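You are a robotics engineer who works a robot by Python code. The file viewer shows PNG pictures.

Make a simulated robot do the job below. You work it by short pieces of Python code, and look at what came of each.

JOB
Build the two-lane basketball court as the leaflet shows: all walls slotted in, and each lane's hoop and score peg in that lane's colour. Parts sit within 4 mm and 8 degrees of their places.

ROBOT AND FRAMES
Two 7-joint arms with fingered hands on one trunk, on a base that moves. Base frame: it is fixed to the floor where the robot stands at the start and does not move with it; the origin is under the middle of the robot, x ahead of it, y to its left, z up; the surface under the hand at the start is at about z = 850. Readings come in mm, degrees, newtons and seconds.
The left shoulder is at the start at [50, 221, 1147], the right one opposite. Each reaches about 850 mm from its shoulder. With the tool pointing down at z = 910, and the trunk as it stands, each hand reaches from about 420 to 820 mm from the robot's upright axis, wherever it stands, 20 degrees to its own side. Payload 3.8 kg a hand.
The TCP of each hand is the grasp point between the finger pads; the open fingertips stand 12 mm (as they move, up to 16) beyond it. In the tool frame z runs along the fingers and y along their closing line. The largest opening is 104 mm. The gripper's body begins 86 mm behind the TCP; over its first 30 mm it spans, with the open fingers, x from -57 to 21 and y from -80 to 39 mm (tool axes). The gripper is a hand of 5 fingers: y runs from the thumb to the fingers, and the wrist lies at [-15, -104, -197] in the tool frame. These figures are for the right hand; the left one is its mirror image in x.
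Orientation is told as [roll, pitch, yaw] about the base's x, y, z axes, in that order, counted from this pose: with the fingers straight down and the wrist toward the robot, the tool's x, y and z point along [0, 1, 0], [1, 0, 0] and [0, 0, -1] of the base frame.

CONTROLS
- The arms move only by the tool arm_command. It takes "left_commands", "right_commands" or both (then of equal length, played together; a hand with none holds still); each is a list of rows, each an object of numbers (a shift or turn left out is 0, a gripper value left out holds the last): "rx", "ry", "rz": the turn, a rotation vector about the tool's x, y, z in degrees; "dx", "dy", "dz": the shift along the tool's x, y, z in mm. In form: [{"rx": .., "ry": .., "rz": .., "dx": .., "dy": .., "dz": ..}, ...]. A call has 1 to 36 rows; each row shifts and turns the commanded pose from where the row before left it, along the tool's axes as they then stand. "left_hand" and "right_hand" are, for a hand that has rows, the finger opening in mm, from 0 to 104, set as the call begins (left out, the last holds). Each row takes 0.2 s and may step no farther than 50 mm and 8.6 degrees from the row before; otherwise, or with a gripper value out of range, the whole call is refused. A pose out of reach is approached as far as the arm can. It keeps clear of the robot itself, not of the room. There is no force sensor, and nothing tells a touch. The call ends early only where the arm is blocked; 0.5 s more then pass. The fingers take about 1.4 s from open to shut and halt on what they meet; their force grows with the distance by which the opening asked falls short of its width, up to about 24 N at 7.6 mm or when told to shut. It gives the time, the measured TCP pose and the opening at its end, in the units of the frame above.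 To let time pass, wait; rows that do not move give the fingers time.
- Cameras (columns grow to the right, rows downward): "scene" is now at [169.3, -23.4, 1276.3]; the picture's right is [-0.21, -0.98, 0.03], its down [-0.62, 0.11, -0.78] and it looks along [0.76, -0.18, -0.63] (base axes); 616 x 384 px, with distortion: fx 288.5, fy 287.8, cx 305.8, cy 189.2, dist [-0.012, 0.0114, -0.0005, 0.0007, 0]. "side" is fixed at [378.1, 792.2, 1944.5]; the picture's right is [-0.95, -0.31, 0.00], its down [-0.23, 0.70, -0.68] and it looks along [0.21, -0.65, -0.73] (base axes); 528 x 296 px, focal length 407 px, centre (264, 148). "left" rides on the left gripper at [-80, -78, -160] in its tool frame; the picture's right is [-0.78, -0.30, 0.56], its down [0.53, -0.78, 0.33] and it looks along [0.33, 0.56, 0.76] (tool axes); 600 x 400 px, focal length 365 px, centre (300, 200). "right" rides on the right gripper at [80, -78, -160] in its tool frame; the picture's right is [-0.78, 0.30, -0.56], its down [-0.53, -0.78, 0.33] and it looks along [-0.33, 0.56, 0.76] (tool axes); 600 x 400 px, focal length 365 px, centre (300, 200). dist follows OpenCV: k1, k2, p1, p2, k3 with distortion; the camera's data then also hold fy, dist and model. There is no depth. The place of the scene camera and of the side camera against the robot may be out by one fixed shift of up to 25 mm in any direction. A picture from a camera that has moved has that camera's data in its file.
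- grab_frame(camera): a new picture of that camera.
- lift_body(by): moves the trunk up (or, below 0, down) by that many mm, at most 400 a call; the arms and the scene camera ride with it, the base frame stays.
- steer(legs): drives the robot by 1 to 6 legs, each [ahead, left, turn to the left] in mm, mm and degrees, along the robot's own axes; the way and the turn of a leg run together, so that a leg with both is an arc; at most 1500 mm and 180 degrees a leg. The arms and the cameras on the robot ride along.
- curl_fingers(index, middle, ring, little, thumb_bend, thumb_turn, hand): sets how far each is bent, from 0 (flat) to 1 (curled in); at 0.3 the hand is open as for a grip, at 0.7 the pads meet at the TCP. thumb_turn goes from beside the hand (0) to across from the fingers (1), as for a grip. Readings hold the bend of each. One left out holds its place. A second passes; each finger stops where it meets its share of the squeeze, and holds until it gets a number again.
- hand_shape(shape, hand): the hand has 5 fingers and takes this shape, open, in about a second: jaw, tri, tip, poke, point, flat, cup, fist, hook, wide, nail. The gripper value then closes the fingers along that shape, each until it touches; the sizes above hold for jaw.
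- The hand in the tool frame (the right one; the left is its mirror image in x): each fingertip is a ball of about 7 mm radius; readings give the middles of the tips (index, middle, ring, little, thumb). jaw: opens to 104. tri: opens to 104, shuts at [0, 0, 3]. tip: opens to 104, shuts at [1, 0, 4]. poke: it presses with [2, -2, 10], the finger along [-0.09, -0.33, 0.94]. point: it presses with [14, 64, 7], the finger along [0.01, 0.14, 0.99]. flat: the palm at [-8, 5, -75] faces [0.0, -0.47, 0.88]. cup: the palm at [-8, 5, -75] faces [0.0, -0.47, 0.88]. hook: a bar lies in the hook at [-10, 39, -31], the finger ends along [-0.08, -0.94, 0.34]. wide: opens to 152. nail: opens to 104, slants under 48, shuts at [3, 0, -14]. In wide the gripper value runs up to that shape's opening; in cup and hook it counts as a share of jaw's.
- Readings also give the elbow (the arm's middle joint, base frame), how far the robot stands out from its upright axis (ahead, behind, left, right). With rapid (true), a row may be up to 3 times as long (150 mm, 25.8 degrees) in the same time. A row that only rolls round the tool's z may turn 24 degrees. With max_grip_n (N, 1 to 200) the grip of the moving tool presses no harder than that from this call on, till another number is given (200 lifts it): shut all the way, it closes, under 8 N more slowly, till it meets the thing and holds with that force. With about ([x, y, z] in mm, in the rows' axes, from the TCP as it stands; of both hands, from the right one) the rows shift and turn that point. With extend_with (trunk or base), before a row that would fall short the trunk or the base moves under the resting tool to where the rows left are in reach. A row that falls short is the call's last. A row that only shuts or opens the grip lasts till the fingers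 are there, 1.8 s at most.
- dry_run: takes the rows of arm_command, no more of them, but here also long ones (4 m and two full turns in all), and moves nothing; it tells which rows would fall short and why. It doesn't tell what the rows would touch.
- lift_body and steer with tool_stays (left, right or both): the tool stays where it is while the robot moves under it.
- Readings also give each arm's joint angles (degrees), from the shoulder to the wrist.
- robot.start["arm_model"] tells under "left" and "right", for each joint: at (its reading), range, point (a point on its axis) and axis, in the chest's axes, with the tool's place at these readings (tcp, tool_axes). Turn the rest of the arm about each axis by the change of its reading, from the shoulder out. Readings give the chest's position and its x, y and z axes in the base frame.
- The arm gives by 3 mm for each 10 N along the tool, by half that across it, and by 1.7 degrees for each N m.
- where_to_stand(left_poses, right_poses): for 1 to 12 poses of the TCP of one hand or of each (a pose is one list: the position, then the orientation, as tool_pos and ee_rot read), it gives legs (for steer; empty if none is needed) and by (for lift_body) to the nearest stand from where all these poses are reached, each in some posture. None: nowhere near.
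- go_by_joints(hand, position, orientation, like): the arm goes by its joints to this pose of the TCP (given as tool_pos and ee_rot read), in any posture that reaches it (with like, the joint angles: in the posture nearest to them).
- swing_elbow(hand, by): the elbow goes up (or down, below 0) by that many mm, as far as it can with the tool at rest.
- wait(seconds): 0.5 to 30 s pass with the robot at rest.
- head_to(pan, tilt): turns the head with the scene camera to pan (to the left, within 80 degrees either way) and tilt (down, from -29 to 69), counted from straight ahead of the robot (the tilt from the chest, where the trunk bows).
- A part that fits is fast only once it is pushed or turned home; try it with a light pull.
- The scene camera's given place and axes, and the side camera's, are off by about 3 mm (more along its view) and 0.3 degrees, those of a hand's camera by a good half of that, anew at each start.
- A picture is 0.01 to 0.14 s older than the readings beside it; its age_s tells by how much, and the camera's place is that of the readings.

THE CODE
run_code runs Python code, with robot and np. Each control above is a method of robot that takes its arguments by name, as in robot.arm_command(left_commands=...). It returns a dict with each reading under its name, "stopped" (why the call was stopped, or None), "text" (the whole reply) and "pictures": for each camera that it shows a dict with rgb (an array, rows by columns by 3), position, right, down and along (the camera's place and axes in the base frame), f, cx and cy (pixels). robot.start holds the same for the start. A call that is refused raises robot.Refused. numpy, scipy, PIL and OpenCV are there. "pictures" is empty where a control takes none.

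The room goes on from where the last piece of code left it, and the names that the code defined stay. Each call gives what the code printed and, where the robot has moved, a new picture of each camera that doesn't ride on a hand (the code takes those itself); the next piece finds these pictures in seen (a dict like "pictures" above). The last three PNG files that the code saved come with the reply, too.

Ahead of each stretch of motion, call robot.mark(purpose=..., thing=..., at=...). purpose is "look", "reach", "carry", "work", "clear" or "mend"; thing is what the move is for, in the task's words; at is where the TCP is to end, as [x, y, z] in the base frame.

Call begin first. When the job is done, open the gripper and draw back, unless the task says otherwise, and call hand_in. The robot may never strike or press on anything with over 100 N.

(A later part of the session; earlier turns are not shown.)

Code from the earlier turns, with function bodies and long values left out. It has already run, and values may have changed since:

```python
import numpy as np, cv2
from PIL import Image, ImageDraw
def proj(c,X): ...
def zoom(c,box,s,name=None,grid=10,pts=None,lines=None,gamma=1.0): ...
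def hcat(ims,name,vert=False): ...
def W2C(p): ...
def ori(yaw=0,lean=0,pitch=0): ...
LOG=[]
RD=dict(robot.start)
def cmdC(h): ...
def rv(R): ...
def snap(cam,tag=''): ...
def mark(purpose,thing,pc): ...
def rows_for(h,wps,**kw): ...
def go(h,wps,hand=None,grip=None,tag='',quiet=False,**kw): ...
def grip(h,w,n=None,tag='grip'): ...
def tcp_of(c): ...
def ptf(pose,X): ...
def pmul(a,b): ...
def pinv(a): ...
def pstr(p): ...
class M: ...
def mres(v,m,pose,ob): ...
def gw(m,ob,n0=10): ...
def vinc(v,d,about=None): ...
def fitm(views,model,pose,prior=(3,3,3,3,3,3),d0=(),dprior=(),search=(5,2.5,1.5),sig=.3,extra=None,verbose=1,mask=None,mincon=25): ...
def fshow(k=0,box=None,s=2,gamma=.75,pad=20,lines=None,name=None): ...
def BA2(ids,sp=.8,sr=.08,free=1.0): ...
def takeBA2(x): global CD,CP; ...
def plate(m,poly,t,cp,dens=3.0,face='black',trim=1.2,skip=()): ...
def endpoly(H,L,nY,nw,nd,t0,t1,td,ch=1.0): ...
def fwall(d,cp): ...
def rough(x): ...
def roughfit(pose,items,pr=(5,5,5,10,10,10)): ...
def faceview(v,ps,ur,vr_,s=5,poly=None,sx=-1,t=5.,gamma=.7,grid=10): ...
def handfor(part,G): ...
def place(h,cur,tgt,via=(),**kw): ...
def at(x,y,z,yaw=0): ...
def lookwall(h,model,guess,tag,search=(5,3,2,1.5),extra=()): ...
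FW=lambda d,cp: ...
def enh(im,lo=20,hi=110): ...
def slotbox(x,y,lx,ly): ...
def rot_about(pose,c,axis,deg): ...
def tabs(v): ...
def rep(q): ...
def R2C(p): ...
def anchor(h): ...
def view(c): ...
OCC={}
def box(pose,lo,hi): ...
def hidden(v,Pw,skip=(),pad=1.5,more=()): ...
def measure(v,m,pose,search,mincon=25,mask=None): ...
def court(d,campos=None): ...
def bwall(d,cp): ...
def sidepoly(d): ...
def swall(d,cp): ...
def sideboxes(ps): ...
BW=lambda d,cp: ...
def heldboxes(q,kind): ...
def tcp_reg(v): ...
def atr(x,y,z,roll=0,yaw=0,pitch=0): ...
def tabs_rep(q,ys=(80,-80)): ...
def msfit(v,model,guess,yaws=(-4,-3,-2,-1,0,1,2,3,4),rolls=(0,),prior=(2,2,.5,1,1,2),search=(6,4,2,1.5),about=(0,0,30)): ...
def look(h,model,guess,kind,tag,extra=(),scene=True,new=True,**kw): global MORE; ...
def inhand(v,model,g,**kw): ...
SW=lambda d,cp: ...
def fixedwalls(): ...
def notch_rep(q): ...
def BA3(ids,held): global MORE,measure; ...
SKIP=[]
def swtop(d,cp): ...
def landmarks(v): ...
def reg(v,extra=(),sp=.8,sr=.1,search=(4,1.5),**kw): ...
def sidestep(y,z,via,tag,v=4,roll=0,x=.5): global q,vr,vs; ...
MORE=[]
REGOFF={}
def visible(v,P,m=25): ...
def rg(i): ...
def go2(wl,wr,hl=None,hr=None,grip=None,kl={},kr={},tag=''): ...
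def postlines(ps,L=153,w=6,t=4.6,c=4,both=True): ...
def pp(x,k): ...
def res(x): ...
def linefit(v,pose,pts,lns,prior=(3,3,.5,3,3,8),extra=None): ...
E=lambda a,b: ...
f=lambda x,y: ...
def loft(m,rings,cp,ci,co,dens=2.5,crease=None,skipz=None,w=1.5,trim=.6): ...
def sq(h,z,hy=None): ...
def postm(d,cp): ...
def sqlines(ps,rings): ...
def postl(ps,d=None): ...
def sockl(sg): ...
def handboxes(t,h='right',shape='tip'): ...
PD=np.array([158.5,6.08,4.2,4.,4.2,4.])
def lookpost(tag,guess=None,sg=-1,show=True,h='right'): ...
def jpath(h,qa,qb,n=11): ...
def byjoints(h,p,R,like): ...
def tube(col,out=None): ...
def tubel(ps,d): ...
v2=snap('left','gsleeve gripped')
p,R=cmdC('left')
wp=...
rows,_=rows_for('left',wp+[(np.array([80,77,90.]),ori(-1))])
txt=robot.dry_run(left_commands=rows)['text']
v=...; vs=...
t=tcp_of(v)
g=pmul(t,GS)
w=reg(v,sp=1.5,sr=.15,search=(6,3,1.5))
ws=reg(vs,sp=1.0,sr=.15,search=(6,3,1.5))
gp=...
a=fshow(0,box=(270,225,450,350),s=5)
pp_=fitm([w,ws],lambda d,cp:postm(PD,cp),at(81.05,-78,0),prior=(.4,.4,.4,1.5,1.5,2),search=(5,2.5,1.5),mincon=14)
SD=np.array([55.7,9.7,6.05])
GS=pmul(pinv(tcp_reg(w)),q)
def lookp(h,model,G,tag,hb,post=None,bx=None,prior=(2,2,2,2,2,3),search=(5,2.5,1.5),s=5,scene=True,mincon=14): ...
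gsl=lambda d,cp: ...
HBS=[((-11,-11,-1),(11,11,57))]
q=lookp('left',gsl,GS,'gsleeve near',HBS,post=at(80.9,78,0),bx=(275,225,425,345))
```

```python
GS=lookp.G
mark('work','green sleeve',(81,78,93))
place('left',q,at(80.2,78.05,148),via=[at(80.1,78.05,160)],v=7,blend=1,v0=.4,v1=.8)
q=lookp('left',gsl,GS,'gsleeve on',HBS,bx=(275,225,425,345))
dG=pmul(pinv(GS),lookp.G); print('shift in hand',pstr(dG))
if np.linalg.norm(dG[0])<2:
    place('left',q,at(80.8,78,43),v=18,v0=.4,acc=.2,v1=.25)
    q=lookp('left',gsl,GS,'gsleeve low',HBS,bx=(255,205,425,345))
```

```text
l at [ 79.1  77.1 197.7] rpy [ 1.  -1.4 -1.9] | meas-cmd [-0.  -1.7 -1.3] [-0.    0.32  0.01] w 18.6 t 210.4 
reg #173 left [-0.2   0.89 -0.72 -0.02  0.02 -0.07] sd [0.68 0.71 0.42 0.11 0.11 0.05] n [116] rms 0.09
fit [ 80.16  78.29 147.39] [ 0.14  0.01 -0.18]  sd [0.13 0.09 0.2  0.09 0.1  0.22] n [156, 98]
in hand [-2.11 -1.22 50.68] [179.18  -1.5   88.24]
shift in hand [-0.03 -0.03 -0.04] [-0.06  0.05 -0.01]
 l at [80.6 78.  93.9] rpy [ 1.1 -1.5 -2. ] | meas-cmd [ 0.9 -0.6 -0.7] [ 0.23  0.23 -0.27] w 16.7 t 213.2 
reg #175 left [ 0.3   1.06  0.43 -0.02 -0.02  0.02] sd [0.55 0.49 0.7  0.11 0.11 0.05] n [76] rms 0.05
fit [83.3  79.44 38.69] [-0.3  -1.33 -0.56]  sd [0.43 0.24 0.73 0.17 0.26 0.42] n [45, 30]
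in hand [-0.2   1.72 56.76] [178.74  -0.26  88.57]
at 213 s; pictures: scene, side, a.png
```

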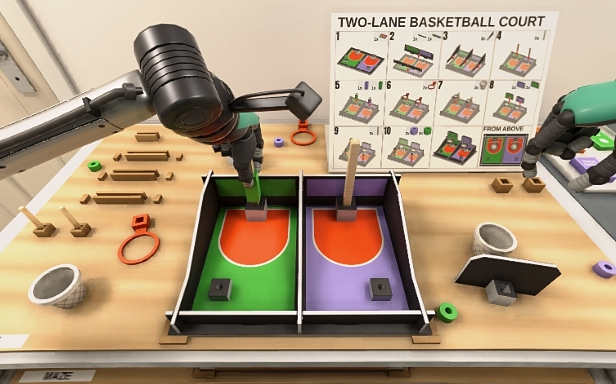

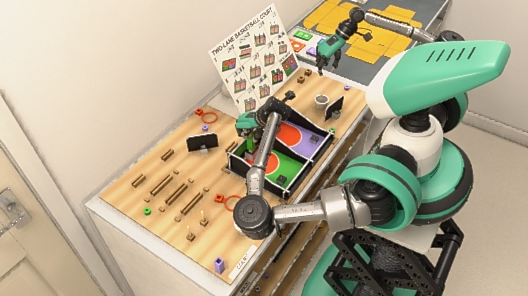

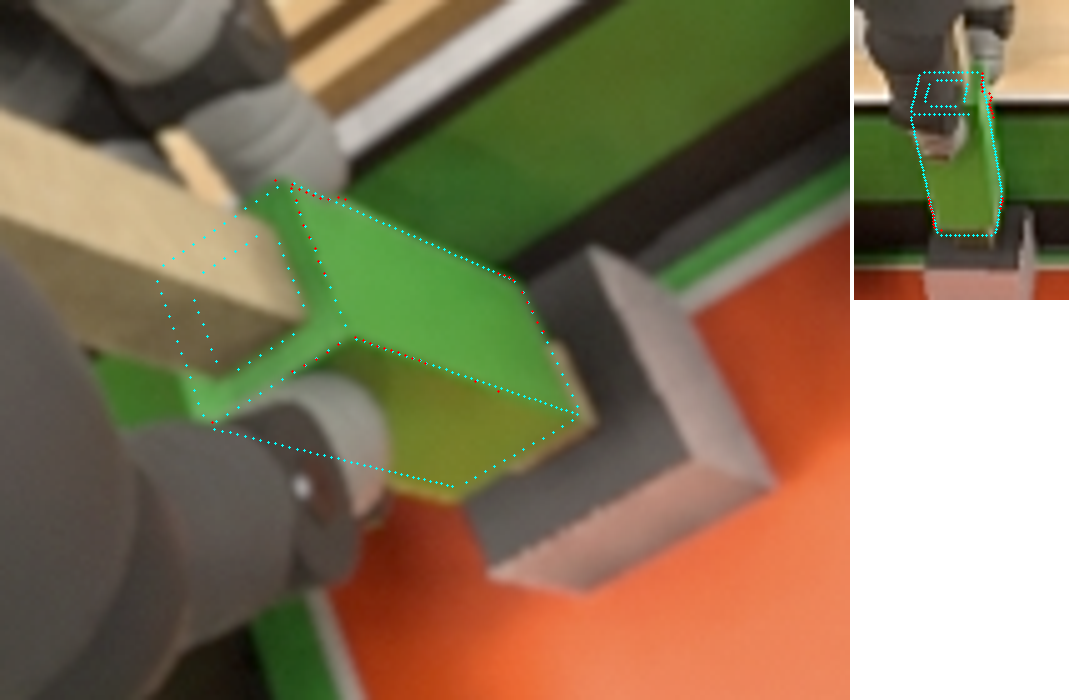

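```python
mark('clear','green sleeve',(81,78,94))
grip('left',38)
v=snap('left','gsleeve released')
P=(-88.5,473.8,20)
c=[(int(np.linalg.norm(view(c['id'])['position']-P)),c['id'],c['cam']) for c in LOG if visible(view(c['id']),P,5)]
c.sort(); print(c[:14])
ims=[]; last=[]
for d,i,cam in c:
    vv=view(i)
    if any(np.linalg.norm(vv['position']-q_)<20 for q_ in last): continue
    last.append(vv['position']); u=proj(vv,P)[0]; r=int(55*vv['f']/d); b=(max(0,u[0]-r),max(0,u[1]-r),min(vv['rgb'].shape[1],u[0]+r),min(vv['rgb'].shape[0],u[1]+r))
    im=zoom(vv,b,125/r,None,0,lines=tubel(at(-88.5,473.8,-9.5,0),SD)); ImageDraw.Draw(im).text((2,2),str(i),fill=(255,0,0)); ims.append(im)
hcat([zoom(v,(255,205,425,345),4,None,0,gamma=.8),hcat(ims[:4],None),hcat(ims[4:8] or ims[:1],None)],'a.png',True)
```

```text
grip l at [80.6 78.1 93.9] rpy [ 1.1 -1.5 -2. ] | meas-cmd [ 0.8 -0.5 -0.7] [ 0.23  0.23 -0.27] w 37.2 t 214.9 
   tips [[-8.8, 24.4, 3.5], [8.7, 25.3, 4.3], [24.6, -7.2, -56.2], [36.4, -7.8, -62.6], [-0.5, -26.8, 2.3]] [0.56, 0.56, 0.95, 0.97, 0.56, 1.0]
[(254, 168, 'left'), (256, 167, 'left'), (305, 131, 'left'), (305, 165, 'left'), (305, 166, 'left'), (451, 48, 'scene'), (451, 78, 'scene'), (452, 106, 'scene'), (452, 108, 'scene'), (452, 110, 'scene'), (452, 112, 'scene'), (452, 114, 'scene'), (452, 116, 'scene'), (452, 118, 'scene')]
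at 215 s; pictures: scene, side, a.png
```

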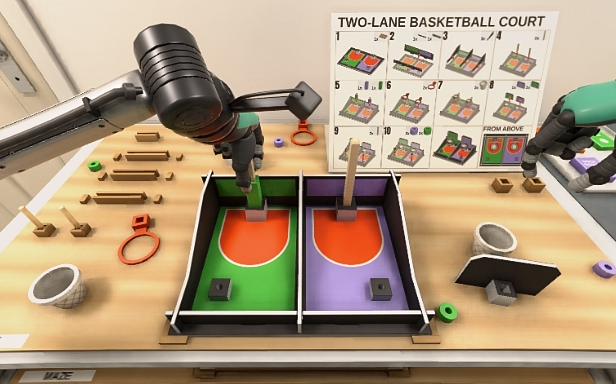

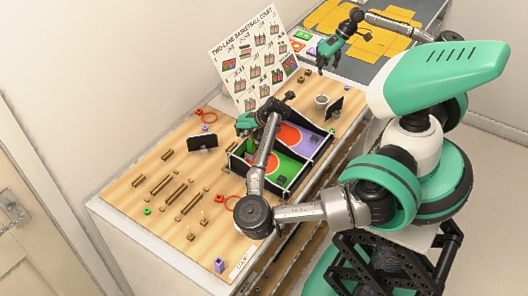

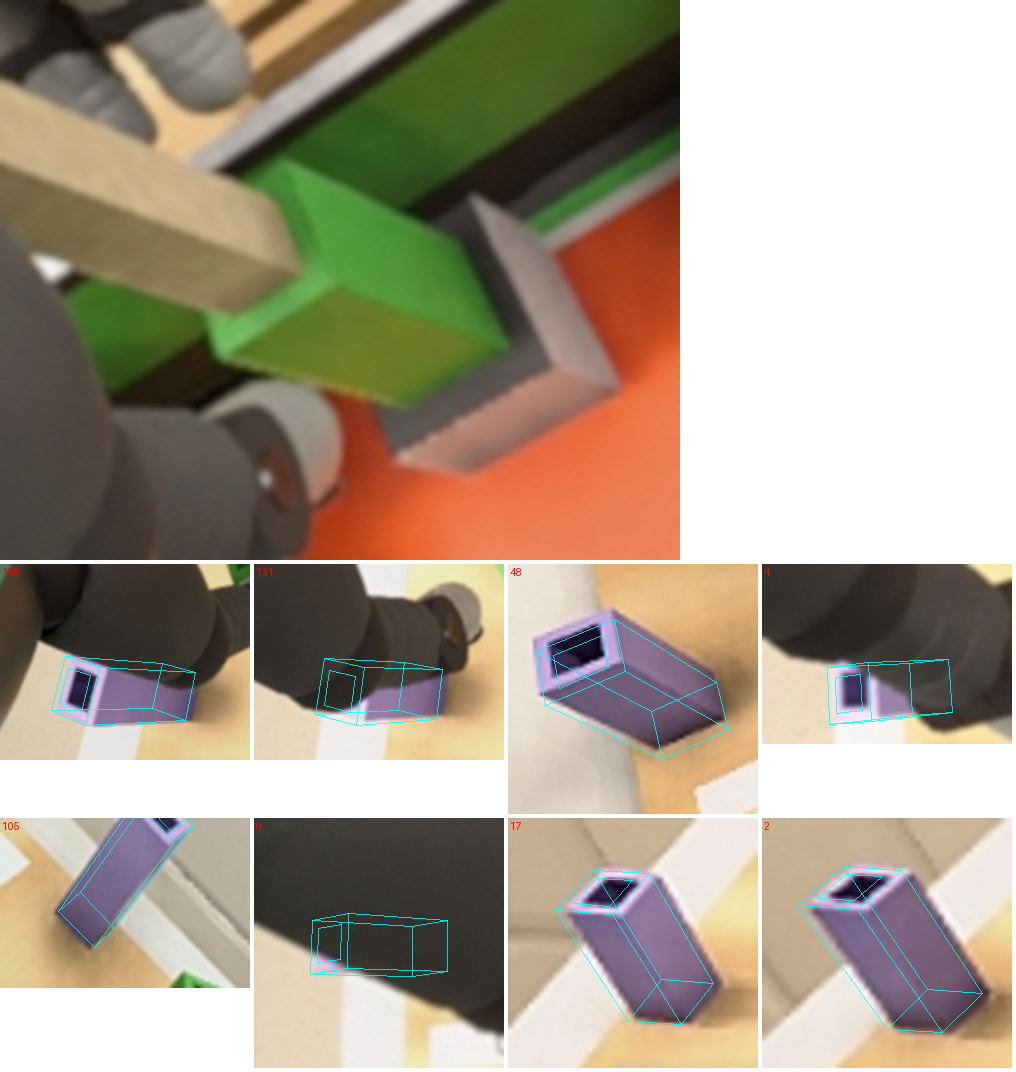

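```python
OCC['gsleeve']=(len(LOG)-1,[box(at(81,78,30),(-10,-10,0),(10,10,56))]); MORE[:]=[]
qp=fitm([view(168),rg(48) if False else view(48),view(105)],lambda d,cp:tube('purple')(SD,cp),at(-87,473,-9.5,0),prior=(3,3,1,.2,.2,8),search=(8,4,2),mincon=14,sig=1.5)
p,R=cmdC('left')
wp=[(p+[0,0,85],R,15),(np.array([30,220,185.]),ori(0),60),(np.array([-80,455,125.]),ori(2),30),(np.array([-87,473,88.]),ori(2))]
rows,_=rows_for('left',wp); print(len(rows),robot.dry_run(left_commands=rows)['text'].split('\n')[0][:250])
for yaw in(0,-90):
    w2=wp+[(np.array([-87,473,42.]),ori(2),0),(np.array([-87,473,90.]),ori(2),25),(np.array([0,250,215.]),ori(yaw*.4),60),(np.array([40,50,240.]),ori(yaw*.8),50),(np.array([80,-78,232.]),ori(yaw),0),(np.array([80,-78,92.]),ori(yaw))]
    rows,_=rows_for('left',w2,v=55,w=10,v0=1,v1=1); print(yaw,len(rows),robot.dry_run(left_commands=rows[:36])['text'].split('\n')[0][:250])
```

```text
fit [-88.56 471.33 -10.55] [ 0.02  0.19 -0.27]  sd [0.24 0.27 0.29 0.19 0.26 0.99] n [112, 105, 94]
16 every row is in reach
0 25 every row is in reach
-90 26 every row is in reach
at 215 s; pictures: scene, side
```

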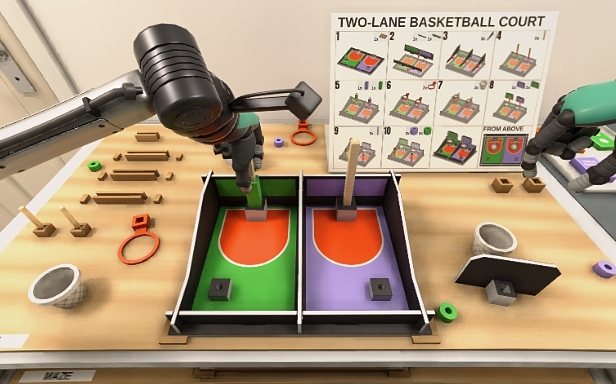

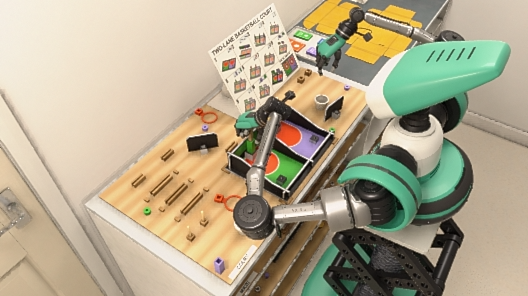

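```python
wp=[(p+[0,0,85],R,15),(np.array([30,220,185.]),ori(0),60),(np.array([-82,455,120.]),ori(1),30),(np.array([-88.5,472,76.]),ori(1))]
mark('reach','purple sleeve',(-88.5,472,41))
go('left',wp,v=42,v0=.25,acc=.25,v1=.2,hand=42)
v=snap('left','psleeve hover'); t=tcp_of(v); print(RD['left_joint angles'],W2C(RD['left_elbow']).round(0))
psl=lambda d,cp:tube('purple')(SD,cp)
qp=fitm([v],psl,at(-88.5,472,-10.5,0),prior=(3,3,.5,.3,.3,5),search=(8,4,2,1.5),mincon=14)
print('top in hand',((ptf(qp,(0,0,SD[0]))-t[0])@t[1]).round(2))
fshow(0,box=(270,210,420,350),s=5,name='a.png')
```

```text
l at [-88.2 472.1  76.4] rpy [-0.3 -0.1  1. ] | meas-cmd [0.3 0.1 0.4] [-0.3  -0.11 -0.04] w 41.5 t 218.7 
[74.5, 125.1, -75.9, 128.0, 93.1, -40.5, 7.2] [-515.  477.  341.]
fit [-88.12 471.24  -9.72] [-0.15 -0.52 -0.63]  sd [0.22 0.17 0.51 0.13 0.18 0.31] n [178]
top in hand [-0.54 -0.36 30.89]
at 219 s; pictures: scene, side, a.png
```

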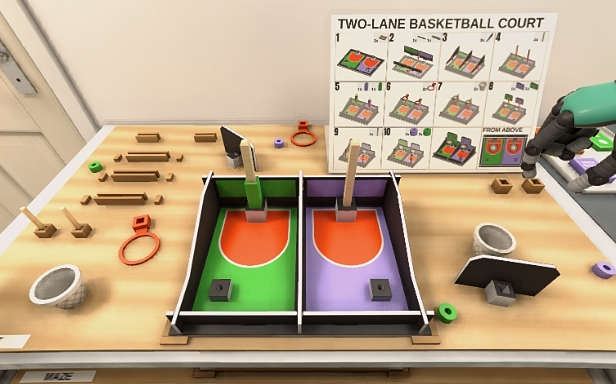

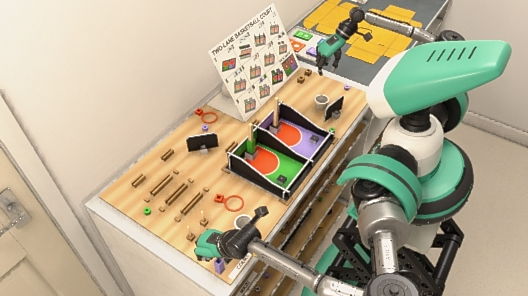

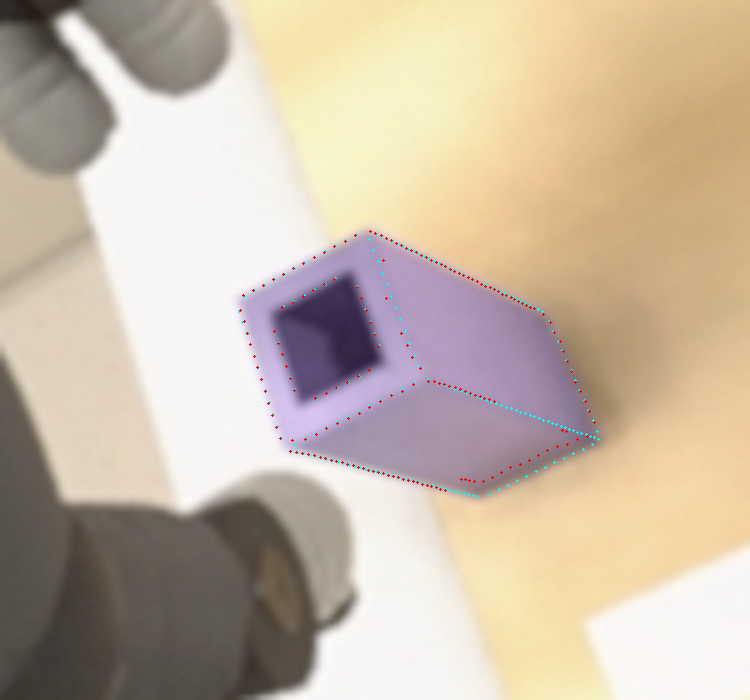

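```python
p,R=cmdC('left')
go('left',[(p+R@np.array([.4,-.4,35.4]),ori(-1))],v=20,hand=38)
grip('left',0,8)
v2=snap('left','psleeve gripped'); t=tcp_of(v2)
q=fitm([v2],psl,qp,prior=(2,2,1,1,1,2),search=(5,2.5,1.5),mincon=14); G2=pmul(pinv(t),q); print(pstr(G2))
fshow(0,box=(270,210,420,350),s=4,name='b.png')
p,R=cmdC('left')
wp=[(p+[0,0,45],R,25),(np.array([-10,270,200.]),ori(0),60),(np.array([45,20,236.]),ori(-1),50),(np.array([80,-77,230.]),ori(-1))]
rows,_=rows_for('left',wp+[(np.array([80,-77,90.]),ori(-1))]); txt=robot.dry_run(left_commands=rows)['text']; print(len(rows),txt[:100])
if txt.startswith('every row') and 15<RD['left_gripper_width']<22 and abs(G2[0][0])<4.5:
    mark('carry','purple sleeve',(81,-78,230))
    go('left',wp,v=42,v0=.2,acc=.2,v1=.2); print(RD['left_joint angles'],W2C(RD['left_elbow']).round(0),RD['left_fingertips'])
    q=lookp('left',psl,G2,'psleeve over',HBS,post=at(80.95,-77.9,0),bx=(275,225,425,345),prior=(3,3,3,3,3,3),search=(6,3,1.5))
```

```text
l at [-89.5 471.7  40.7] rpy [-0.2  0.2 -0.8] | meas-cmd [-0.6 -0.6  0.1] [-0.2   0.2   0.16] w 38.6 t 220.1 
grip l at [-89.4 472.   40.7] rpy [-0.2  0.4 -0.7] | meas-cmd [-0.5 -0.4  0.1] [-0.19  0.4   0.26] w 16.7 t 221.6 
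   tips [[-7.6, 16.6, 3.3], [9.2, 13.8, 3.4], [24.9, -7.8, -57.0], [36.0, -7.7, -63.3], [-0.6, -15.6, 2.7]] [0.63, 0.65, 0.96, 0.97, 0.63, 1.0]
fit [-90.73 470.52 -10.59] [-0.86  0.39  4.82]  sd [0.16 0.15 0.41 0.11 0.14 0.23] n [154]
[-1.49 -1.16 50.59] [179.3   -0.22  84.41]
22 every row is in reach
left fingertips at the last pose, as now bent (base frame): [[691.0, -267.0, 9
 l at [ 81.5 -77.7 230.9] rpy [-0.1  0.1 -0.9] | meas-cmd [ 1.5 -0.7  0.9] [-0.1   0.1   0.06] w 16.4 t 226.1 
[105.1, 9.2, -72.8, 88.7, 60.0, -99.2, 71.7] [-98. 239. 324.] [[-8.5, 14.7, 3.1], [8.0, 13.8, 4.4], [24.9, -5.4, -65.4], [37.4, -5.5, -70.9], [0.6, -15.8, 3.0]]
reg #180 left [-0.1   0.44 -1.01 -0.    0.   -0.08] sd [0.7  0.71 0.41 0.1  0.1  0.07] n [102] rms 0.07
post top [ 79.79 -77.77 158.49]
fit [ 80.82 -77.78 179.23] [-0.94 -1.06  2.35]  sd [0.09 0.1  0.15 0.13 0.11 0.23] n [158, 95]
in hand [-1.23  0.1  51.21] [179.09   1.1   86.63]
at 226 s; pictures: scene, side, b.png, a.png
```

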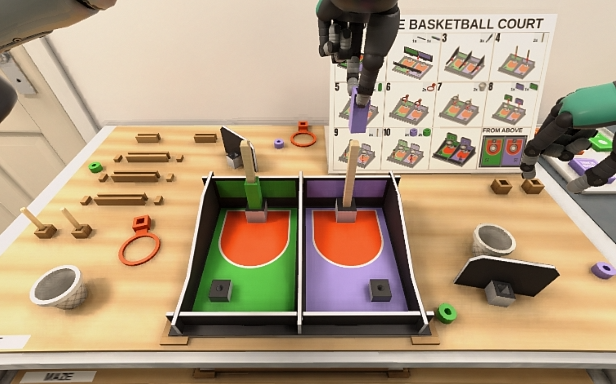

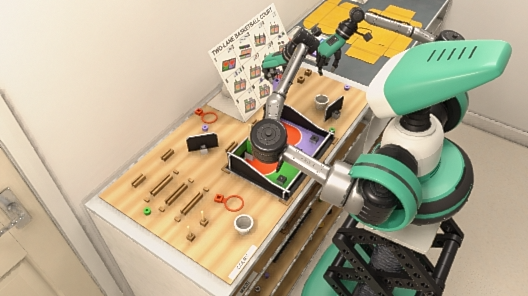

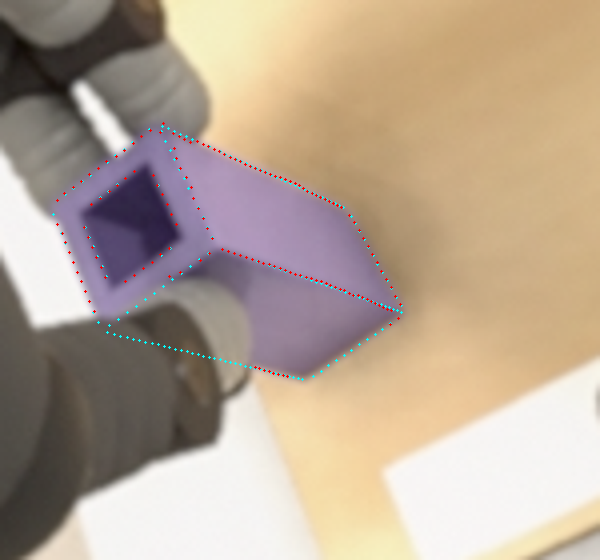

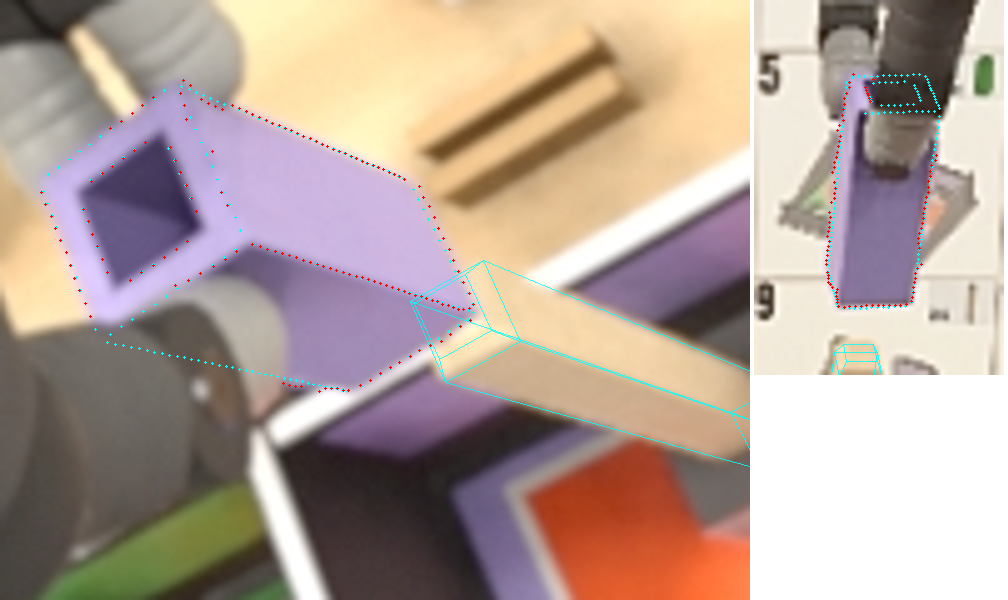

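```python
GS=lookp.G; PY=-77.85
place('left',q,at(79.9,PY,162.5),v=12)
q=lookp('left',psl,GS,'psleeve near',HBS,post=at(80.95,-77.9,0),bx=(275,225,425,345)); top=ptf(lookp.post,(0,0,158.5)); GS=lookp.G
if np.linalg.norm((q[0]-top)[:2])<2.0 and q[0][2]>159:
    mark('work','purple sleeve',(81,-78,91))
    place('left',q,at(top[0],top[1],148,.5),via=[at(top[0],top[1],160,.5)],v=7,blend=1,v0=.4,v1=.8)
    q=lookp('left',psl,GS,'psleeve on',HBS,bx=(275,225,425,345))
    dG=pmul(pinv(GS),lookp.G); print('shift in hand',pstr(dG))
    if np.linalg.norm(dG[0])<2:
        place('left',q,at(80.7,PY,40,.5),v=18,v0=.4,acc=.2,v1=.25)
        v=snap('left','psleeve low'); zoom(v,(255,205,425,345),4,'a.png',0,gamma=.9)
```

```text
l at [ 79.1 -79.9 214.4] rpy [ 0.7  1.3 -3.3] | meas-cmd [-0.9 -2.   1.1] [-0.16  0.2  -0.01] w 16.4 t 227.3 
reg #182 left [ 0.66  1.13 -0.74 -0.01 -0.04 -0.18] sd [0.84 0.75 0.41 0.11 0.12 0.07] n [106] rms 0.08
post top [ 80.06 -77.7  158.5 ]
fit [ 79.12 -78.71 162.01] [-0.57  0.46 -0.24]  sd [0.13 0.08 0.17 0.11 0.15 0.25] n [151, 97]
in hand [-1.45  0.08 51.71] [178.66   0.79  86.83]
 l at [ 81.1 -78.3 199. ] rpy [ 1.3  0.8 -2.8] | meas-cmd [ 0.5 -0.9 -0.3] [-0.16  0.13 -0.25] w 16.3 t 228.6 
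reg #184 left [-0.02  1.02 -0.35  0.02 -0.   -0.09] sd [0.65 0.72 0.39 0.11 0.1  0.07] n [101] rms 0.09
fit [ 80.24 -78.02 148.4 ] [0.22 0.28 3.39]  sd [0.13 0.09 0.15 0.11 0.14 0.25] n [147, 94]
in hand [-1.58 -0.3  51.65] [178.92   0.41  83.71]
shift in hand [-0.39 -0.12  0.06] [0.3  0.3  3.13]
 l at [ 80.4 -78.6  92.2] rpy [ 1.3  0.7 -5.3] | meas-cmd [-0.4 -1.6  1.3] [0.05 0.32 0.13] w 16.0 t 230.8
at 231 s; pictures: scene, side, a.png
```

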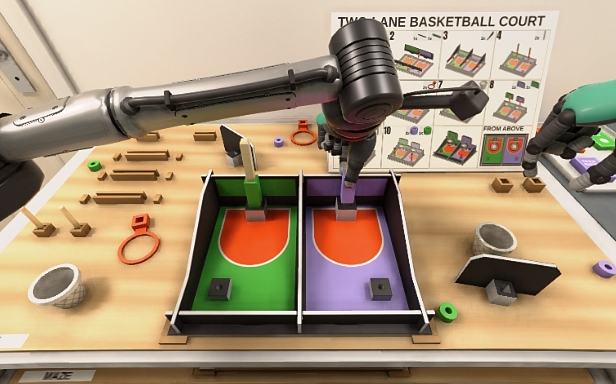

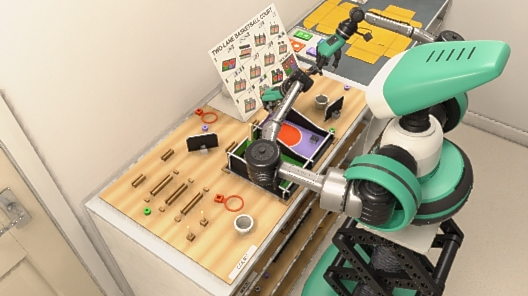

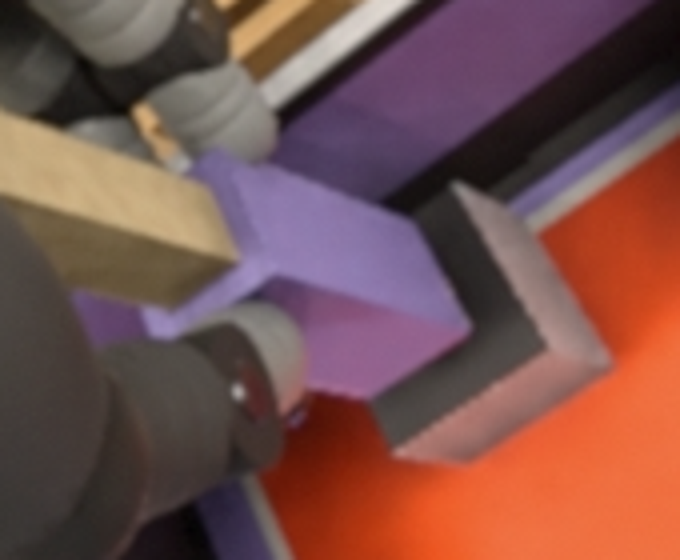

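```python
mark('clear','purple sleeve',(81,-78,92))
grip('left',40)
v=snap('left','psleeve released'); zoom(v,(255,205,425,345),4,'a.png',0,gamma=.9)
OCC['psleeve']=(len(LOG)-1,[box(at(81,-78,30),(-10,-10,0),(10,10,56))]); MORE[:]=[]
p,R=cmdC('left')
wp=[(p+[0,0,90],R,15),(np.array([50,70,205.]),ori(-35),50),(np.array([62,255,130.]),ori(-70),40),(np.array([65,282,42.]),ori(-73))]
rows,_=rows_for('left',wp); print(len(rows),robot.dry_run(left_commands=rows)['text'].split('\n')[0][:250])
w2=wp+[(np.array([65,282,3.]),ori(-73),0),(np.array([65,282,120.]),ori(-73),25),(np.array([60,150,200.]),ori(-80),60),(np.array([81,-78,190.]),ori(-90),0),(np.array([81,-78,97.]),ori(-90))]
rows,_=rows_for('left',w2,v=55,w=10,v0=1,v1=1); print(len(rows),robot.dry_run(left_commands=rows[:36])['text'].split('\n')[0][:250])
```

```text
grip l at [ 80.4 -78.5  92.6] rpy [ 1.3  0.7 -5.3] | meas-cmd [-0.4 -1.5  1.7] [0.05 0.32 0.13] w 38.1 t 232.5 
   tips [[-9.3, 27.0, 3.7], [8.5, 27.9, 4.0], [25.6, -7.2, -56.1], [37.1, -7.8, -63.3], [-0.1, -27.8, 3.4]] [0.55, 0.55, 0.96, 0.97, 0.56, 1.0]
16 every row is in reach
22 every row is in reach
at 233 s; pictures: scene, side, a.png
```

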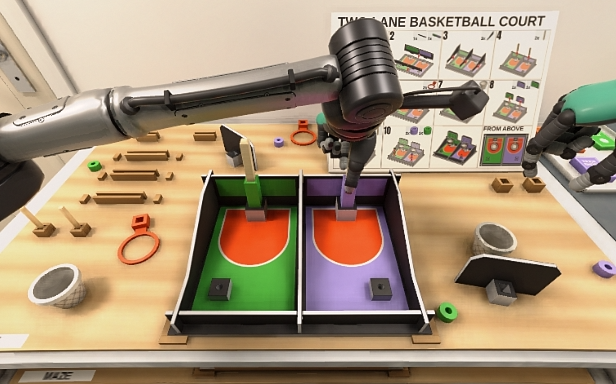

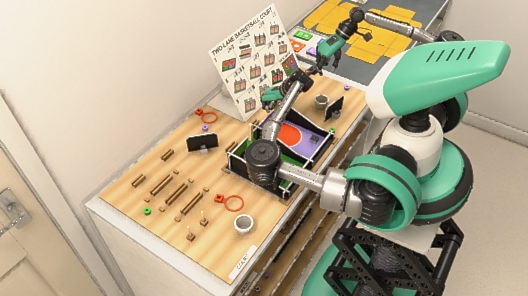

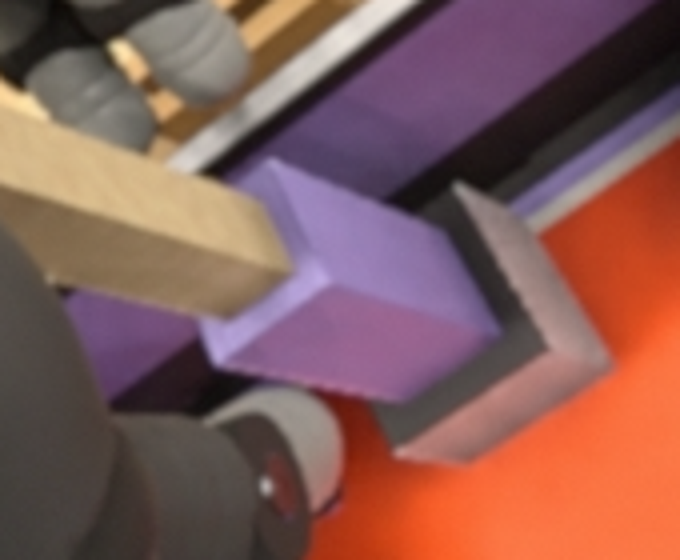

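```python
wp=[(p+[0,0,92],R,15),(np.array([45,115,208.]),ori(-40),50),(np.array([62,262,125.]),ori(-70),40),(np.array([65,282,40.]),ori(-73))]
mark('reach','rim',(65,282,4))
go('left',wp,v=42,v0=.25,acc=.25,v1=.2,hand=42)
v=snap('left','rim1 hover'); vs=snap('scene'); print(RD['left_joint angles'],W2C(RD['left_elbow']).round(0))
hcat([zoom(v,(0,0,600,400),1.3,None,0,gamma=.9),zoom(v,(270,200,470,400),4,None,10)],'a.png',True)
```

```text
l at [ 65.  281.6  38.9] rpy [ -0.3   0.1 -73. ] | meas-cmd [-0.  -0.4 -1.1] [ 0.01  0.32 -0.04] w 40.5 t 236.3 
[70.1, 68.8, -61.2, 94.0, 110.1, -70.3, -54.9] [-263.  488.  223.]
at 236 s; pictures: scene, side, a.png
```

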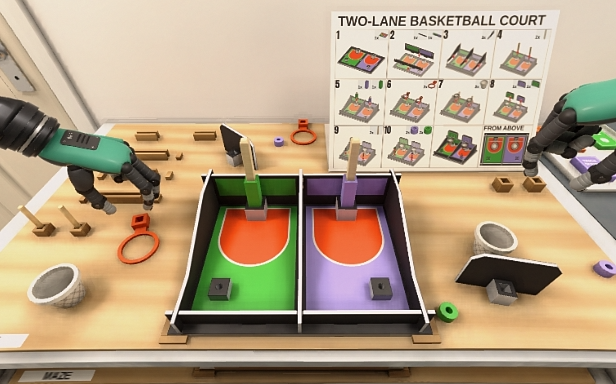

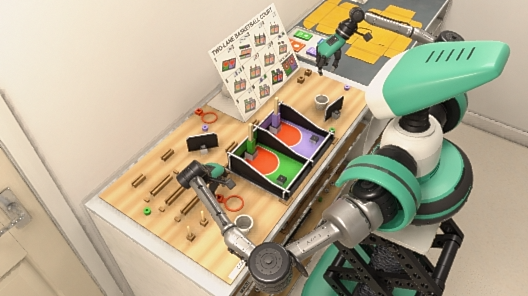

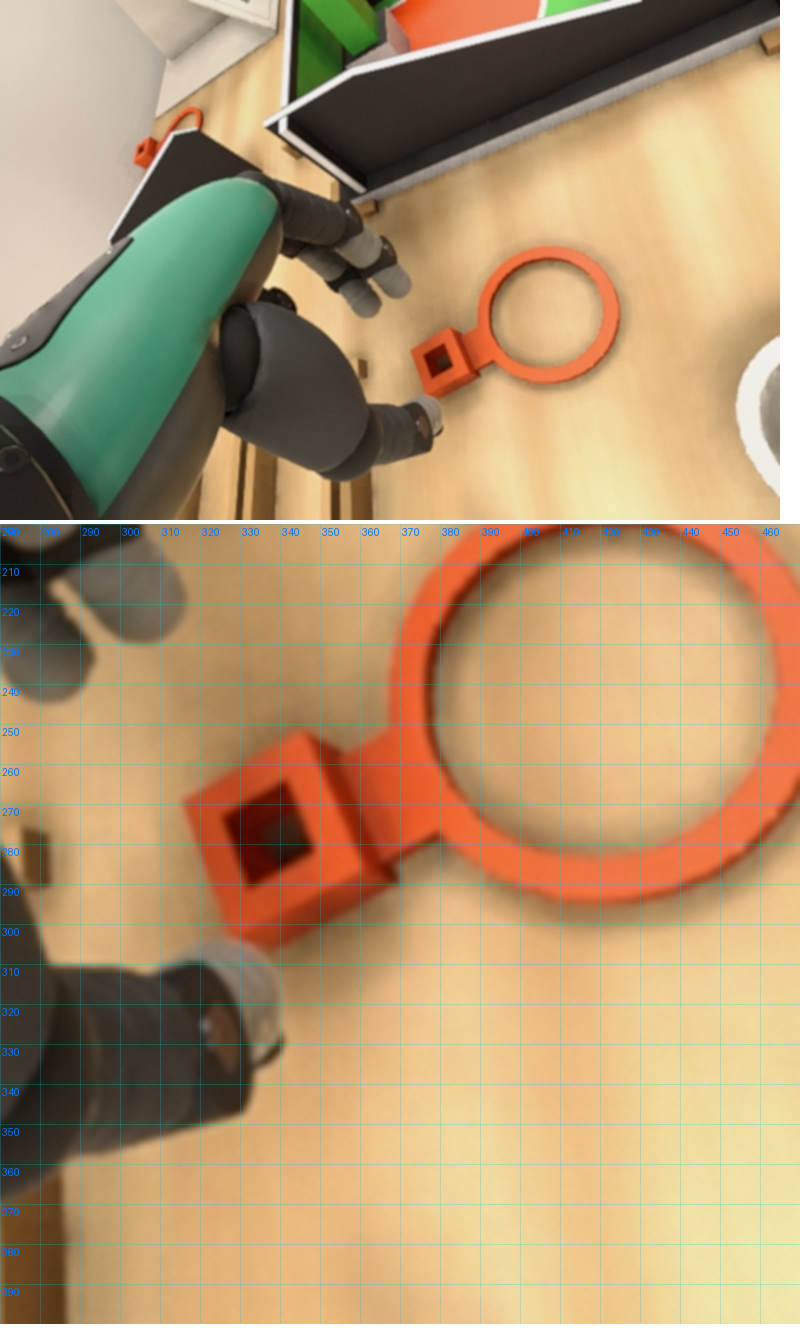

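```python
src3='''
def ringedges(m,c,r,z0,z1,cp,sg,ci,co,n=48,skip=None,w=1.5,key=None):
    """outline of a cylinder wall; sg=1 outer wall, -1 inner wall"""
    a=(np.arange(n)+.5)/n*2*np.pi; e=np.c_[np.cos(a),np.sin(a),0*a]; c=np.array([c[0],c[1],0.])
    k=(key,n,sg,tuple(np.round(cp,3)))
    vis=ringedges.V.setdefault(k,(sg*e*(cp-(c+r*e))).sum(1)>0)
    hi,lo=(z1,z0) if cp[2]>z1 else (z0,z1)
    P=c+r*e; P[:,2]=np.where(vis,lo,hi); keep=np.ones(n,bool) if skip is None else ~skip(a)
    for q in range(4):
        s=keep&(np.arange(n)*4//n==q)
        if s.any(): m.add(P[s],np.c_[-np.sin(a),np.cos(a),0*a][s],-sg*e[s],ci,co,w)
ringedges.V={}
def rimm(d,cp):
    H,w,hw,D,Ro,Ri,T,z0=d; m=M(); loft(m,[sq(w,0),sq(w,H)],cp,'orange','norange',dens=1.5,crease=('orange',8))
    if cp[2]>H:
        S=np.array(sq(hw,H))
        for i in range(4):
            a,b=S[i],S[(i+1)%4]; c=(a+b)/2*[1,1,0]; m.seg(a+(b-a)*.12,b-(b-a)*.12,6,c/np.linalg.norm(c),'orange','any',1.5)
    ringedges(m,(-D,0),Ro,z0,z0+T,cp,1,'orange','norange',72,lambda a:np.cos(a)>.93,key='ro')
    ringedges(m,(-D,0),Ri,z0,z0+T,cp,-1,'orange','norange',60,key='ri')
    return m.done()
def circ(ps,c,r,z,n=40): return [ptf(ps,(c[0]+r*np.cos(a),c[1]+r*np.sin(a),z)) for a in np.linspace(0,2*np.pi,n+1)]
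def riml(ps,d=None):
    H,w,hw,D,Ro,Ri,T,z0=RDm if d is None else d
    return sqlines(ps,[sq(w,0),sq(w,H)])+[circ(ps,(-D,0),Ro,z0+T),circ(ps,(-D,0),Ri,z0+T)]
'''
open('libD.py','a').write(src3); exec(src3)
RDm=np.array([14,11,6.3,50,31.5,25.5,4.5,0.])
MORE[:]=[]; ws=reg(vs,sp=1.0,sr=.15,search=(6,3,1.5))
q,d=fitm([v,ws],rimm,at(65.3,282.1,-9.5,17),prior=(3,3,1,.2,.2,4),d0=RDm,dprior=(1.5,1,1,2,1,1,1.5,1),search=(6,3,1.5),mincon=18,verbose=2)
t=tcp_of(v); print('collar in hand',pstr(pmul(pinv(t),q)))
hcat([fshow(0,box=(305,180,485,320),s=4),fshow(1,s=6,pad=8)],'a.png')
```

```text
reg #189 scene [ 2.31  3.02 -0.18 -0.01 -0.08  0.07] sd [0.83 0.81 0.56 0.09 0.11 0.07] n [250] rms 0.22
fit [ 65.75 281.05  -8.37] [ 0.03 -0.43 17.3 ] d [13.48 11.76  6.07 51.24 31.16 25.16  3.95 -0.2 ] sd [0.08 0.05 0.24 0.2  0.28 0.09 0.24 0.04 0.05 0.09 0.06 0.07 0.32 0.44] n [237, 240]
  #188 0:15/0.0 1:2/-0.0 2:15/-0.0 3:15/0.0 4:14/-0.1 5:15/-0.1 6:9/0.3 7:9/0.3 8:7/0.0 9:6/0.0 10:6/0.1 11:6/-0.2 12:6/-0.2 13:9/-0.0 14:18/0.1 15:18/-0.0 16:14/0.1 17:8/-0.0 18:15/-0.2 19:15/0.1 20:15/0.3
  #189 0:15/-0.2 1:1/-0.5 2:13/0.1 3:15/0.3 4:15/-0.2 5:15/-0.4 6:4/0.0 7:9/0.2 8:9/-0.4 9:6/0.1 10:6/-0.3 11:6/0.2 12:6/0.3 13:14/-0.1 14:15/-0.8 15:18/-0.2 16:13/0.5 17:15/-0.2 18:15/0.3 19:15/0.1 20:15/-0.8
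collar in hand [-0.09  0.62 47.95] [-179.98    0.76   -0.3 ]
at 236 s; pictures: a.png
```

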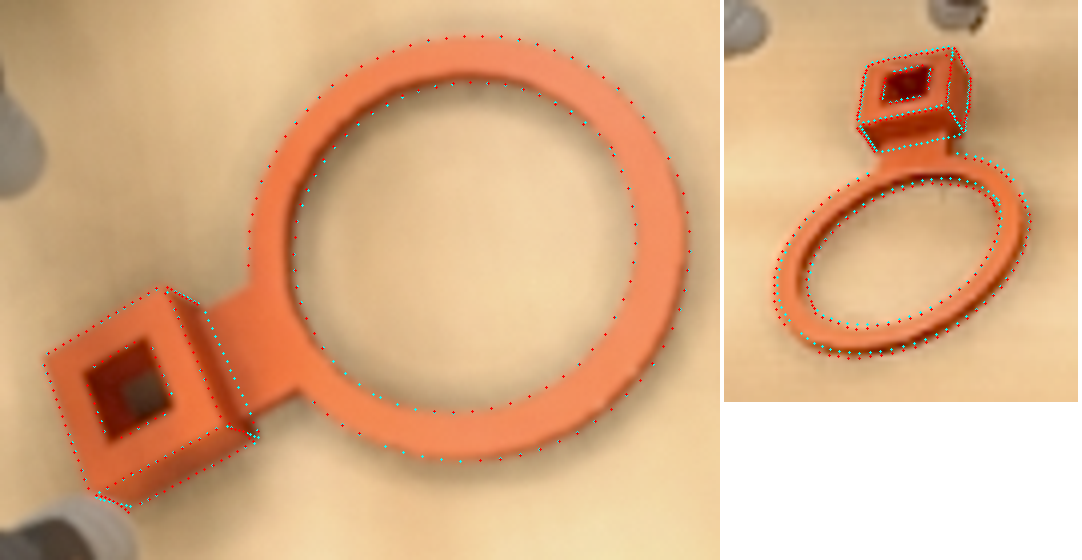

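```python
RDm=np.array([13.7,11.8,6.1,51.3,31.2,25.2,4.0,0.]); rim=lambda d,cp:rimm(RDm,cp)
p,R=cmdC('left')
go('left',[(p+R@np.array([.8,.6,35.3]),R)],v=18,hand=40)
v1=snap('left','rim1 open'); t=tcp_of(v1)
q1=fitm([v1],rim,q,prior=(2,2,1,.5,.5,2),search=(5,2.5,1.5),mincon=16); print('in hand',pstr(pmul(pinv(t),q1)),RD['left_fingertips'])
grip('left',0,8)
v2=snap('left','rim1 gripped'); t=tcp_of(v2)
q2=fitm([v2],rim,q1,prior=(2,2,1,1,1,4),search=(8,4,2,1.5),mincon=16); GR=pmul(pinv(t),q2); print('in hand',pstr(GR))
fshow(0,box=(250,150,490,340),s=4,name='a.png')
```

```text
l at [ 65.  281.1   4.4] rpy [ -0.3   0.1 -73.1] | meas-cmd [-1.  -0.5 -0.3] [ 0.01  0.32 -0.14] w 40.0 t 237.6 
fit [ 65.24 281.51  -9.68] [-0.43 -0.27 16.98]  sd [0.06 0.09 0.14 0.21 0.22 0.12] n [214]
in hand [-0.54  0.22 14.3 ] [179.56   0.57  -0.13] [[-9.4, 27.1, 3.7], [9.1, 27.0, 3.7], [25.6, -7.2, -56.1], [36.6, -7.9, -60.9], [0.1, -27.9, 1.7]]
grip l at [ 65.2 281.3   4.9] rpy [ -0.3   0.1 -73. ] | meas-cmd [-0.8 -0.4  0.2] [ 0.01  0.32 -0.04] w 21.2 t 238.9 
   tips [[-9.7, 16.8, 4.0], [9.3, 18.3, 2.7], [25.6, -7.2, -56.1], [35.8, -7.6, -63.4], [-0.1, -18.5, 3.3]] [0.62, 0.61, 0.96, 0.97, 0.62, 1.0]
fit [ 64.83 282.86  -9.22] [ 0.81 -0.05 14.56]  sd [0.07 0.1  0.13 0.23 0.22 0.12] n [180]
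in hand [-0.76 -1.08 14.24] [-179.18    0.29    2.32]
at 239 s; pictures: scene, side, a.png
```

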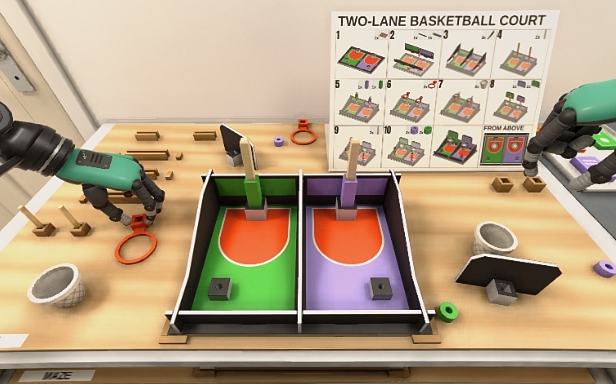

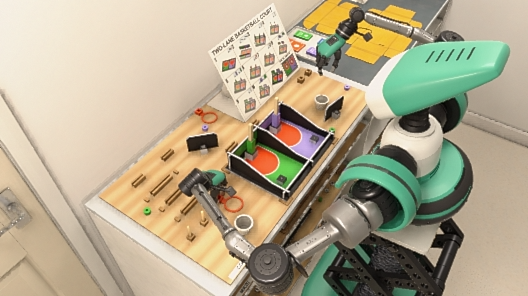

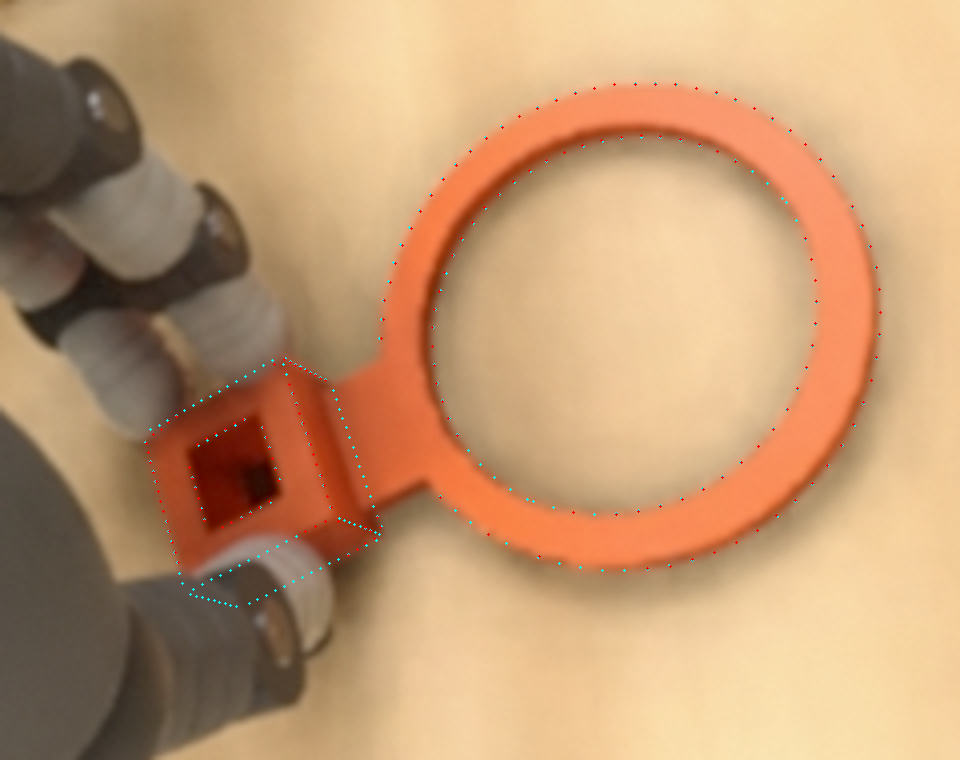

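```python
p,R=cmdC('left')
mark('carry','rim',(81,-78,190))
go('left',[(p+[0,0,30],R)],v=14,v0=.3,acc=.3,v1=.8)
v3=snap('left','rim1 lifted'); t=tcp_of(v3)
q3=fitm([v3],rim,pmul(t,GR),prior=(2,2,1,3,3,4),search=(8,4,2,1.5),mincon=16); G3=pmul(pinv(t),q3); print('in hand',pstr(G3),RD['left_fingertips'])
fshow(0,box=(250,150,490,340),s=3,name='b.png')
dG=pmul(pinv(GR),G3); ang=np.linalg.norm(rv(dG[1])); print(pstr(dG))
HBR=[((-13,-13,-1),(13,13,15)),((-84,-33,-1),(-13,33,5))]
if ang<6 and np.linalg.norm(dG[0])<2.5:
    GR=G3; Hd=handfor(at(80.5,-78,176),GR)
    wp=[(np.array([62,265,140.]),ori(-76),50),(np.array([55,130,208.]),ori(-82),50),(np.array([72,-50,205.]),Hd[1],25),Hd]
    rows,_=rows_for('left',wp); txt=robot.dry_run(left_commands=rows)['text']; print(len(rows),txt[:60])
    if txt.startswith('every row'):
        go('left',wp,v=40,v0=.3,acc=.2,v1=.2); print(RD['left_joint angles'],W2C(RD['left_elbow']).round(0),RD['left_fingertips'])
        q=lookp('left',rim,GR,'rim1 over',HBR,post=at(80.95,-77.9,0),bx=(260,160,490,350),prior=(3,3,2,3,3,4),search=(8,4,2,1.5),s=3.5)
```

```text
l at [ 65.9 282.1  35.8] rpy [ -0.2   0.1 -73. ] | meas-cmd [-0.1  0.4  1.1] [ 0.04  0.22 -0.04] w 20.7 t 240.2 
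fit [ 66.19 281.44  22.17] [-0.19 -0.79 14.49]  sd [0.07 0.12 0.18 0.28 0.27 0.15] n [198]
in hand [-0.6  -0.14 14.42] [179.85   1.13   2.51] [[-9.7, 16.8, 4.0], [8.3, 18.6, 3.9], [24.5, -5.2, -65.7], [37.2, -5.8, -70.6], [-0.3, -17.1, 3.1]]
[ 0.2  -0.94 -0.17] [-0.97 -0.85 -0.18]
14 every row is in reach
left fingertips at the last pose, as n
 l at [ 81.4 -79.4 190.9] rpy [ -1.3   0.4 -87.4] | meas-cmd [-0.  -1.3  0.5] [0.19 0.18 0.04] w 20.7 t 243.8 
[95.8, 14.2, -67.0, 73.1, 100.0, -79.2, -28.4] [-95. 266. 273.] [[-9.7, 16.8, 4.0], [8.3, 18.6, 3.9], [24.5, -3.7, -66.1], [37.2, -5.7, -70.8], [-0.3, -17.1, 3.1]]
reg #193 left [-0.56 -0.51 -0.11  0.32 -0.04 -0.16] sd [0.67 1.24 0.38 0.2  0.1  0.05] n [119] rms 0.08
post top [ 81.08 -77.66 158.5 ]
fit [ 80.86 -77.65 177.03] [ 0.29 -0.07 -0.19]  sd [0.04 0.09 0.12 0.22 0.13 0.12] n [171, 203]
in hand [-0.38 -0.14 14.5 ] [179.64   1.45   2.52]
at 244 s; pictures: scene, side, b.png, a.png
```

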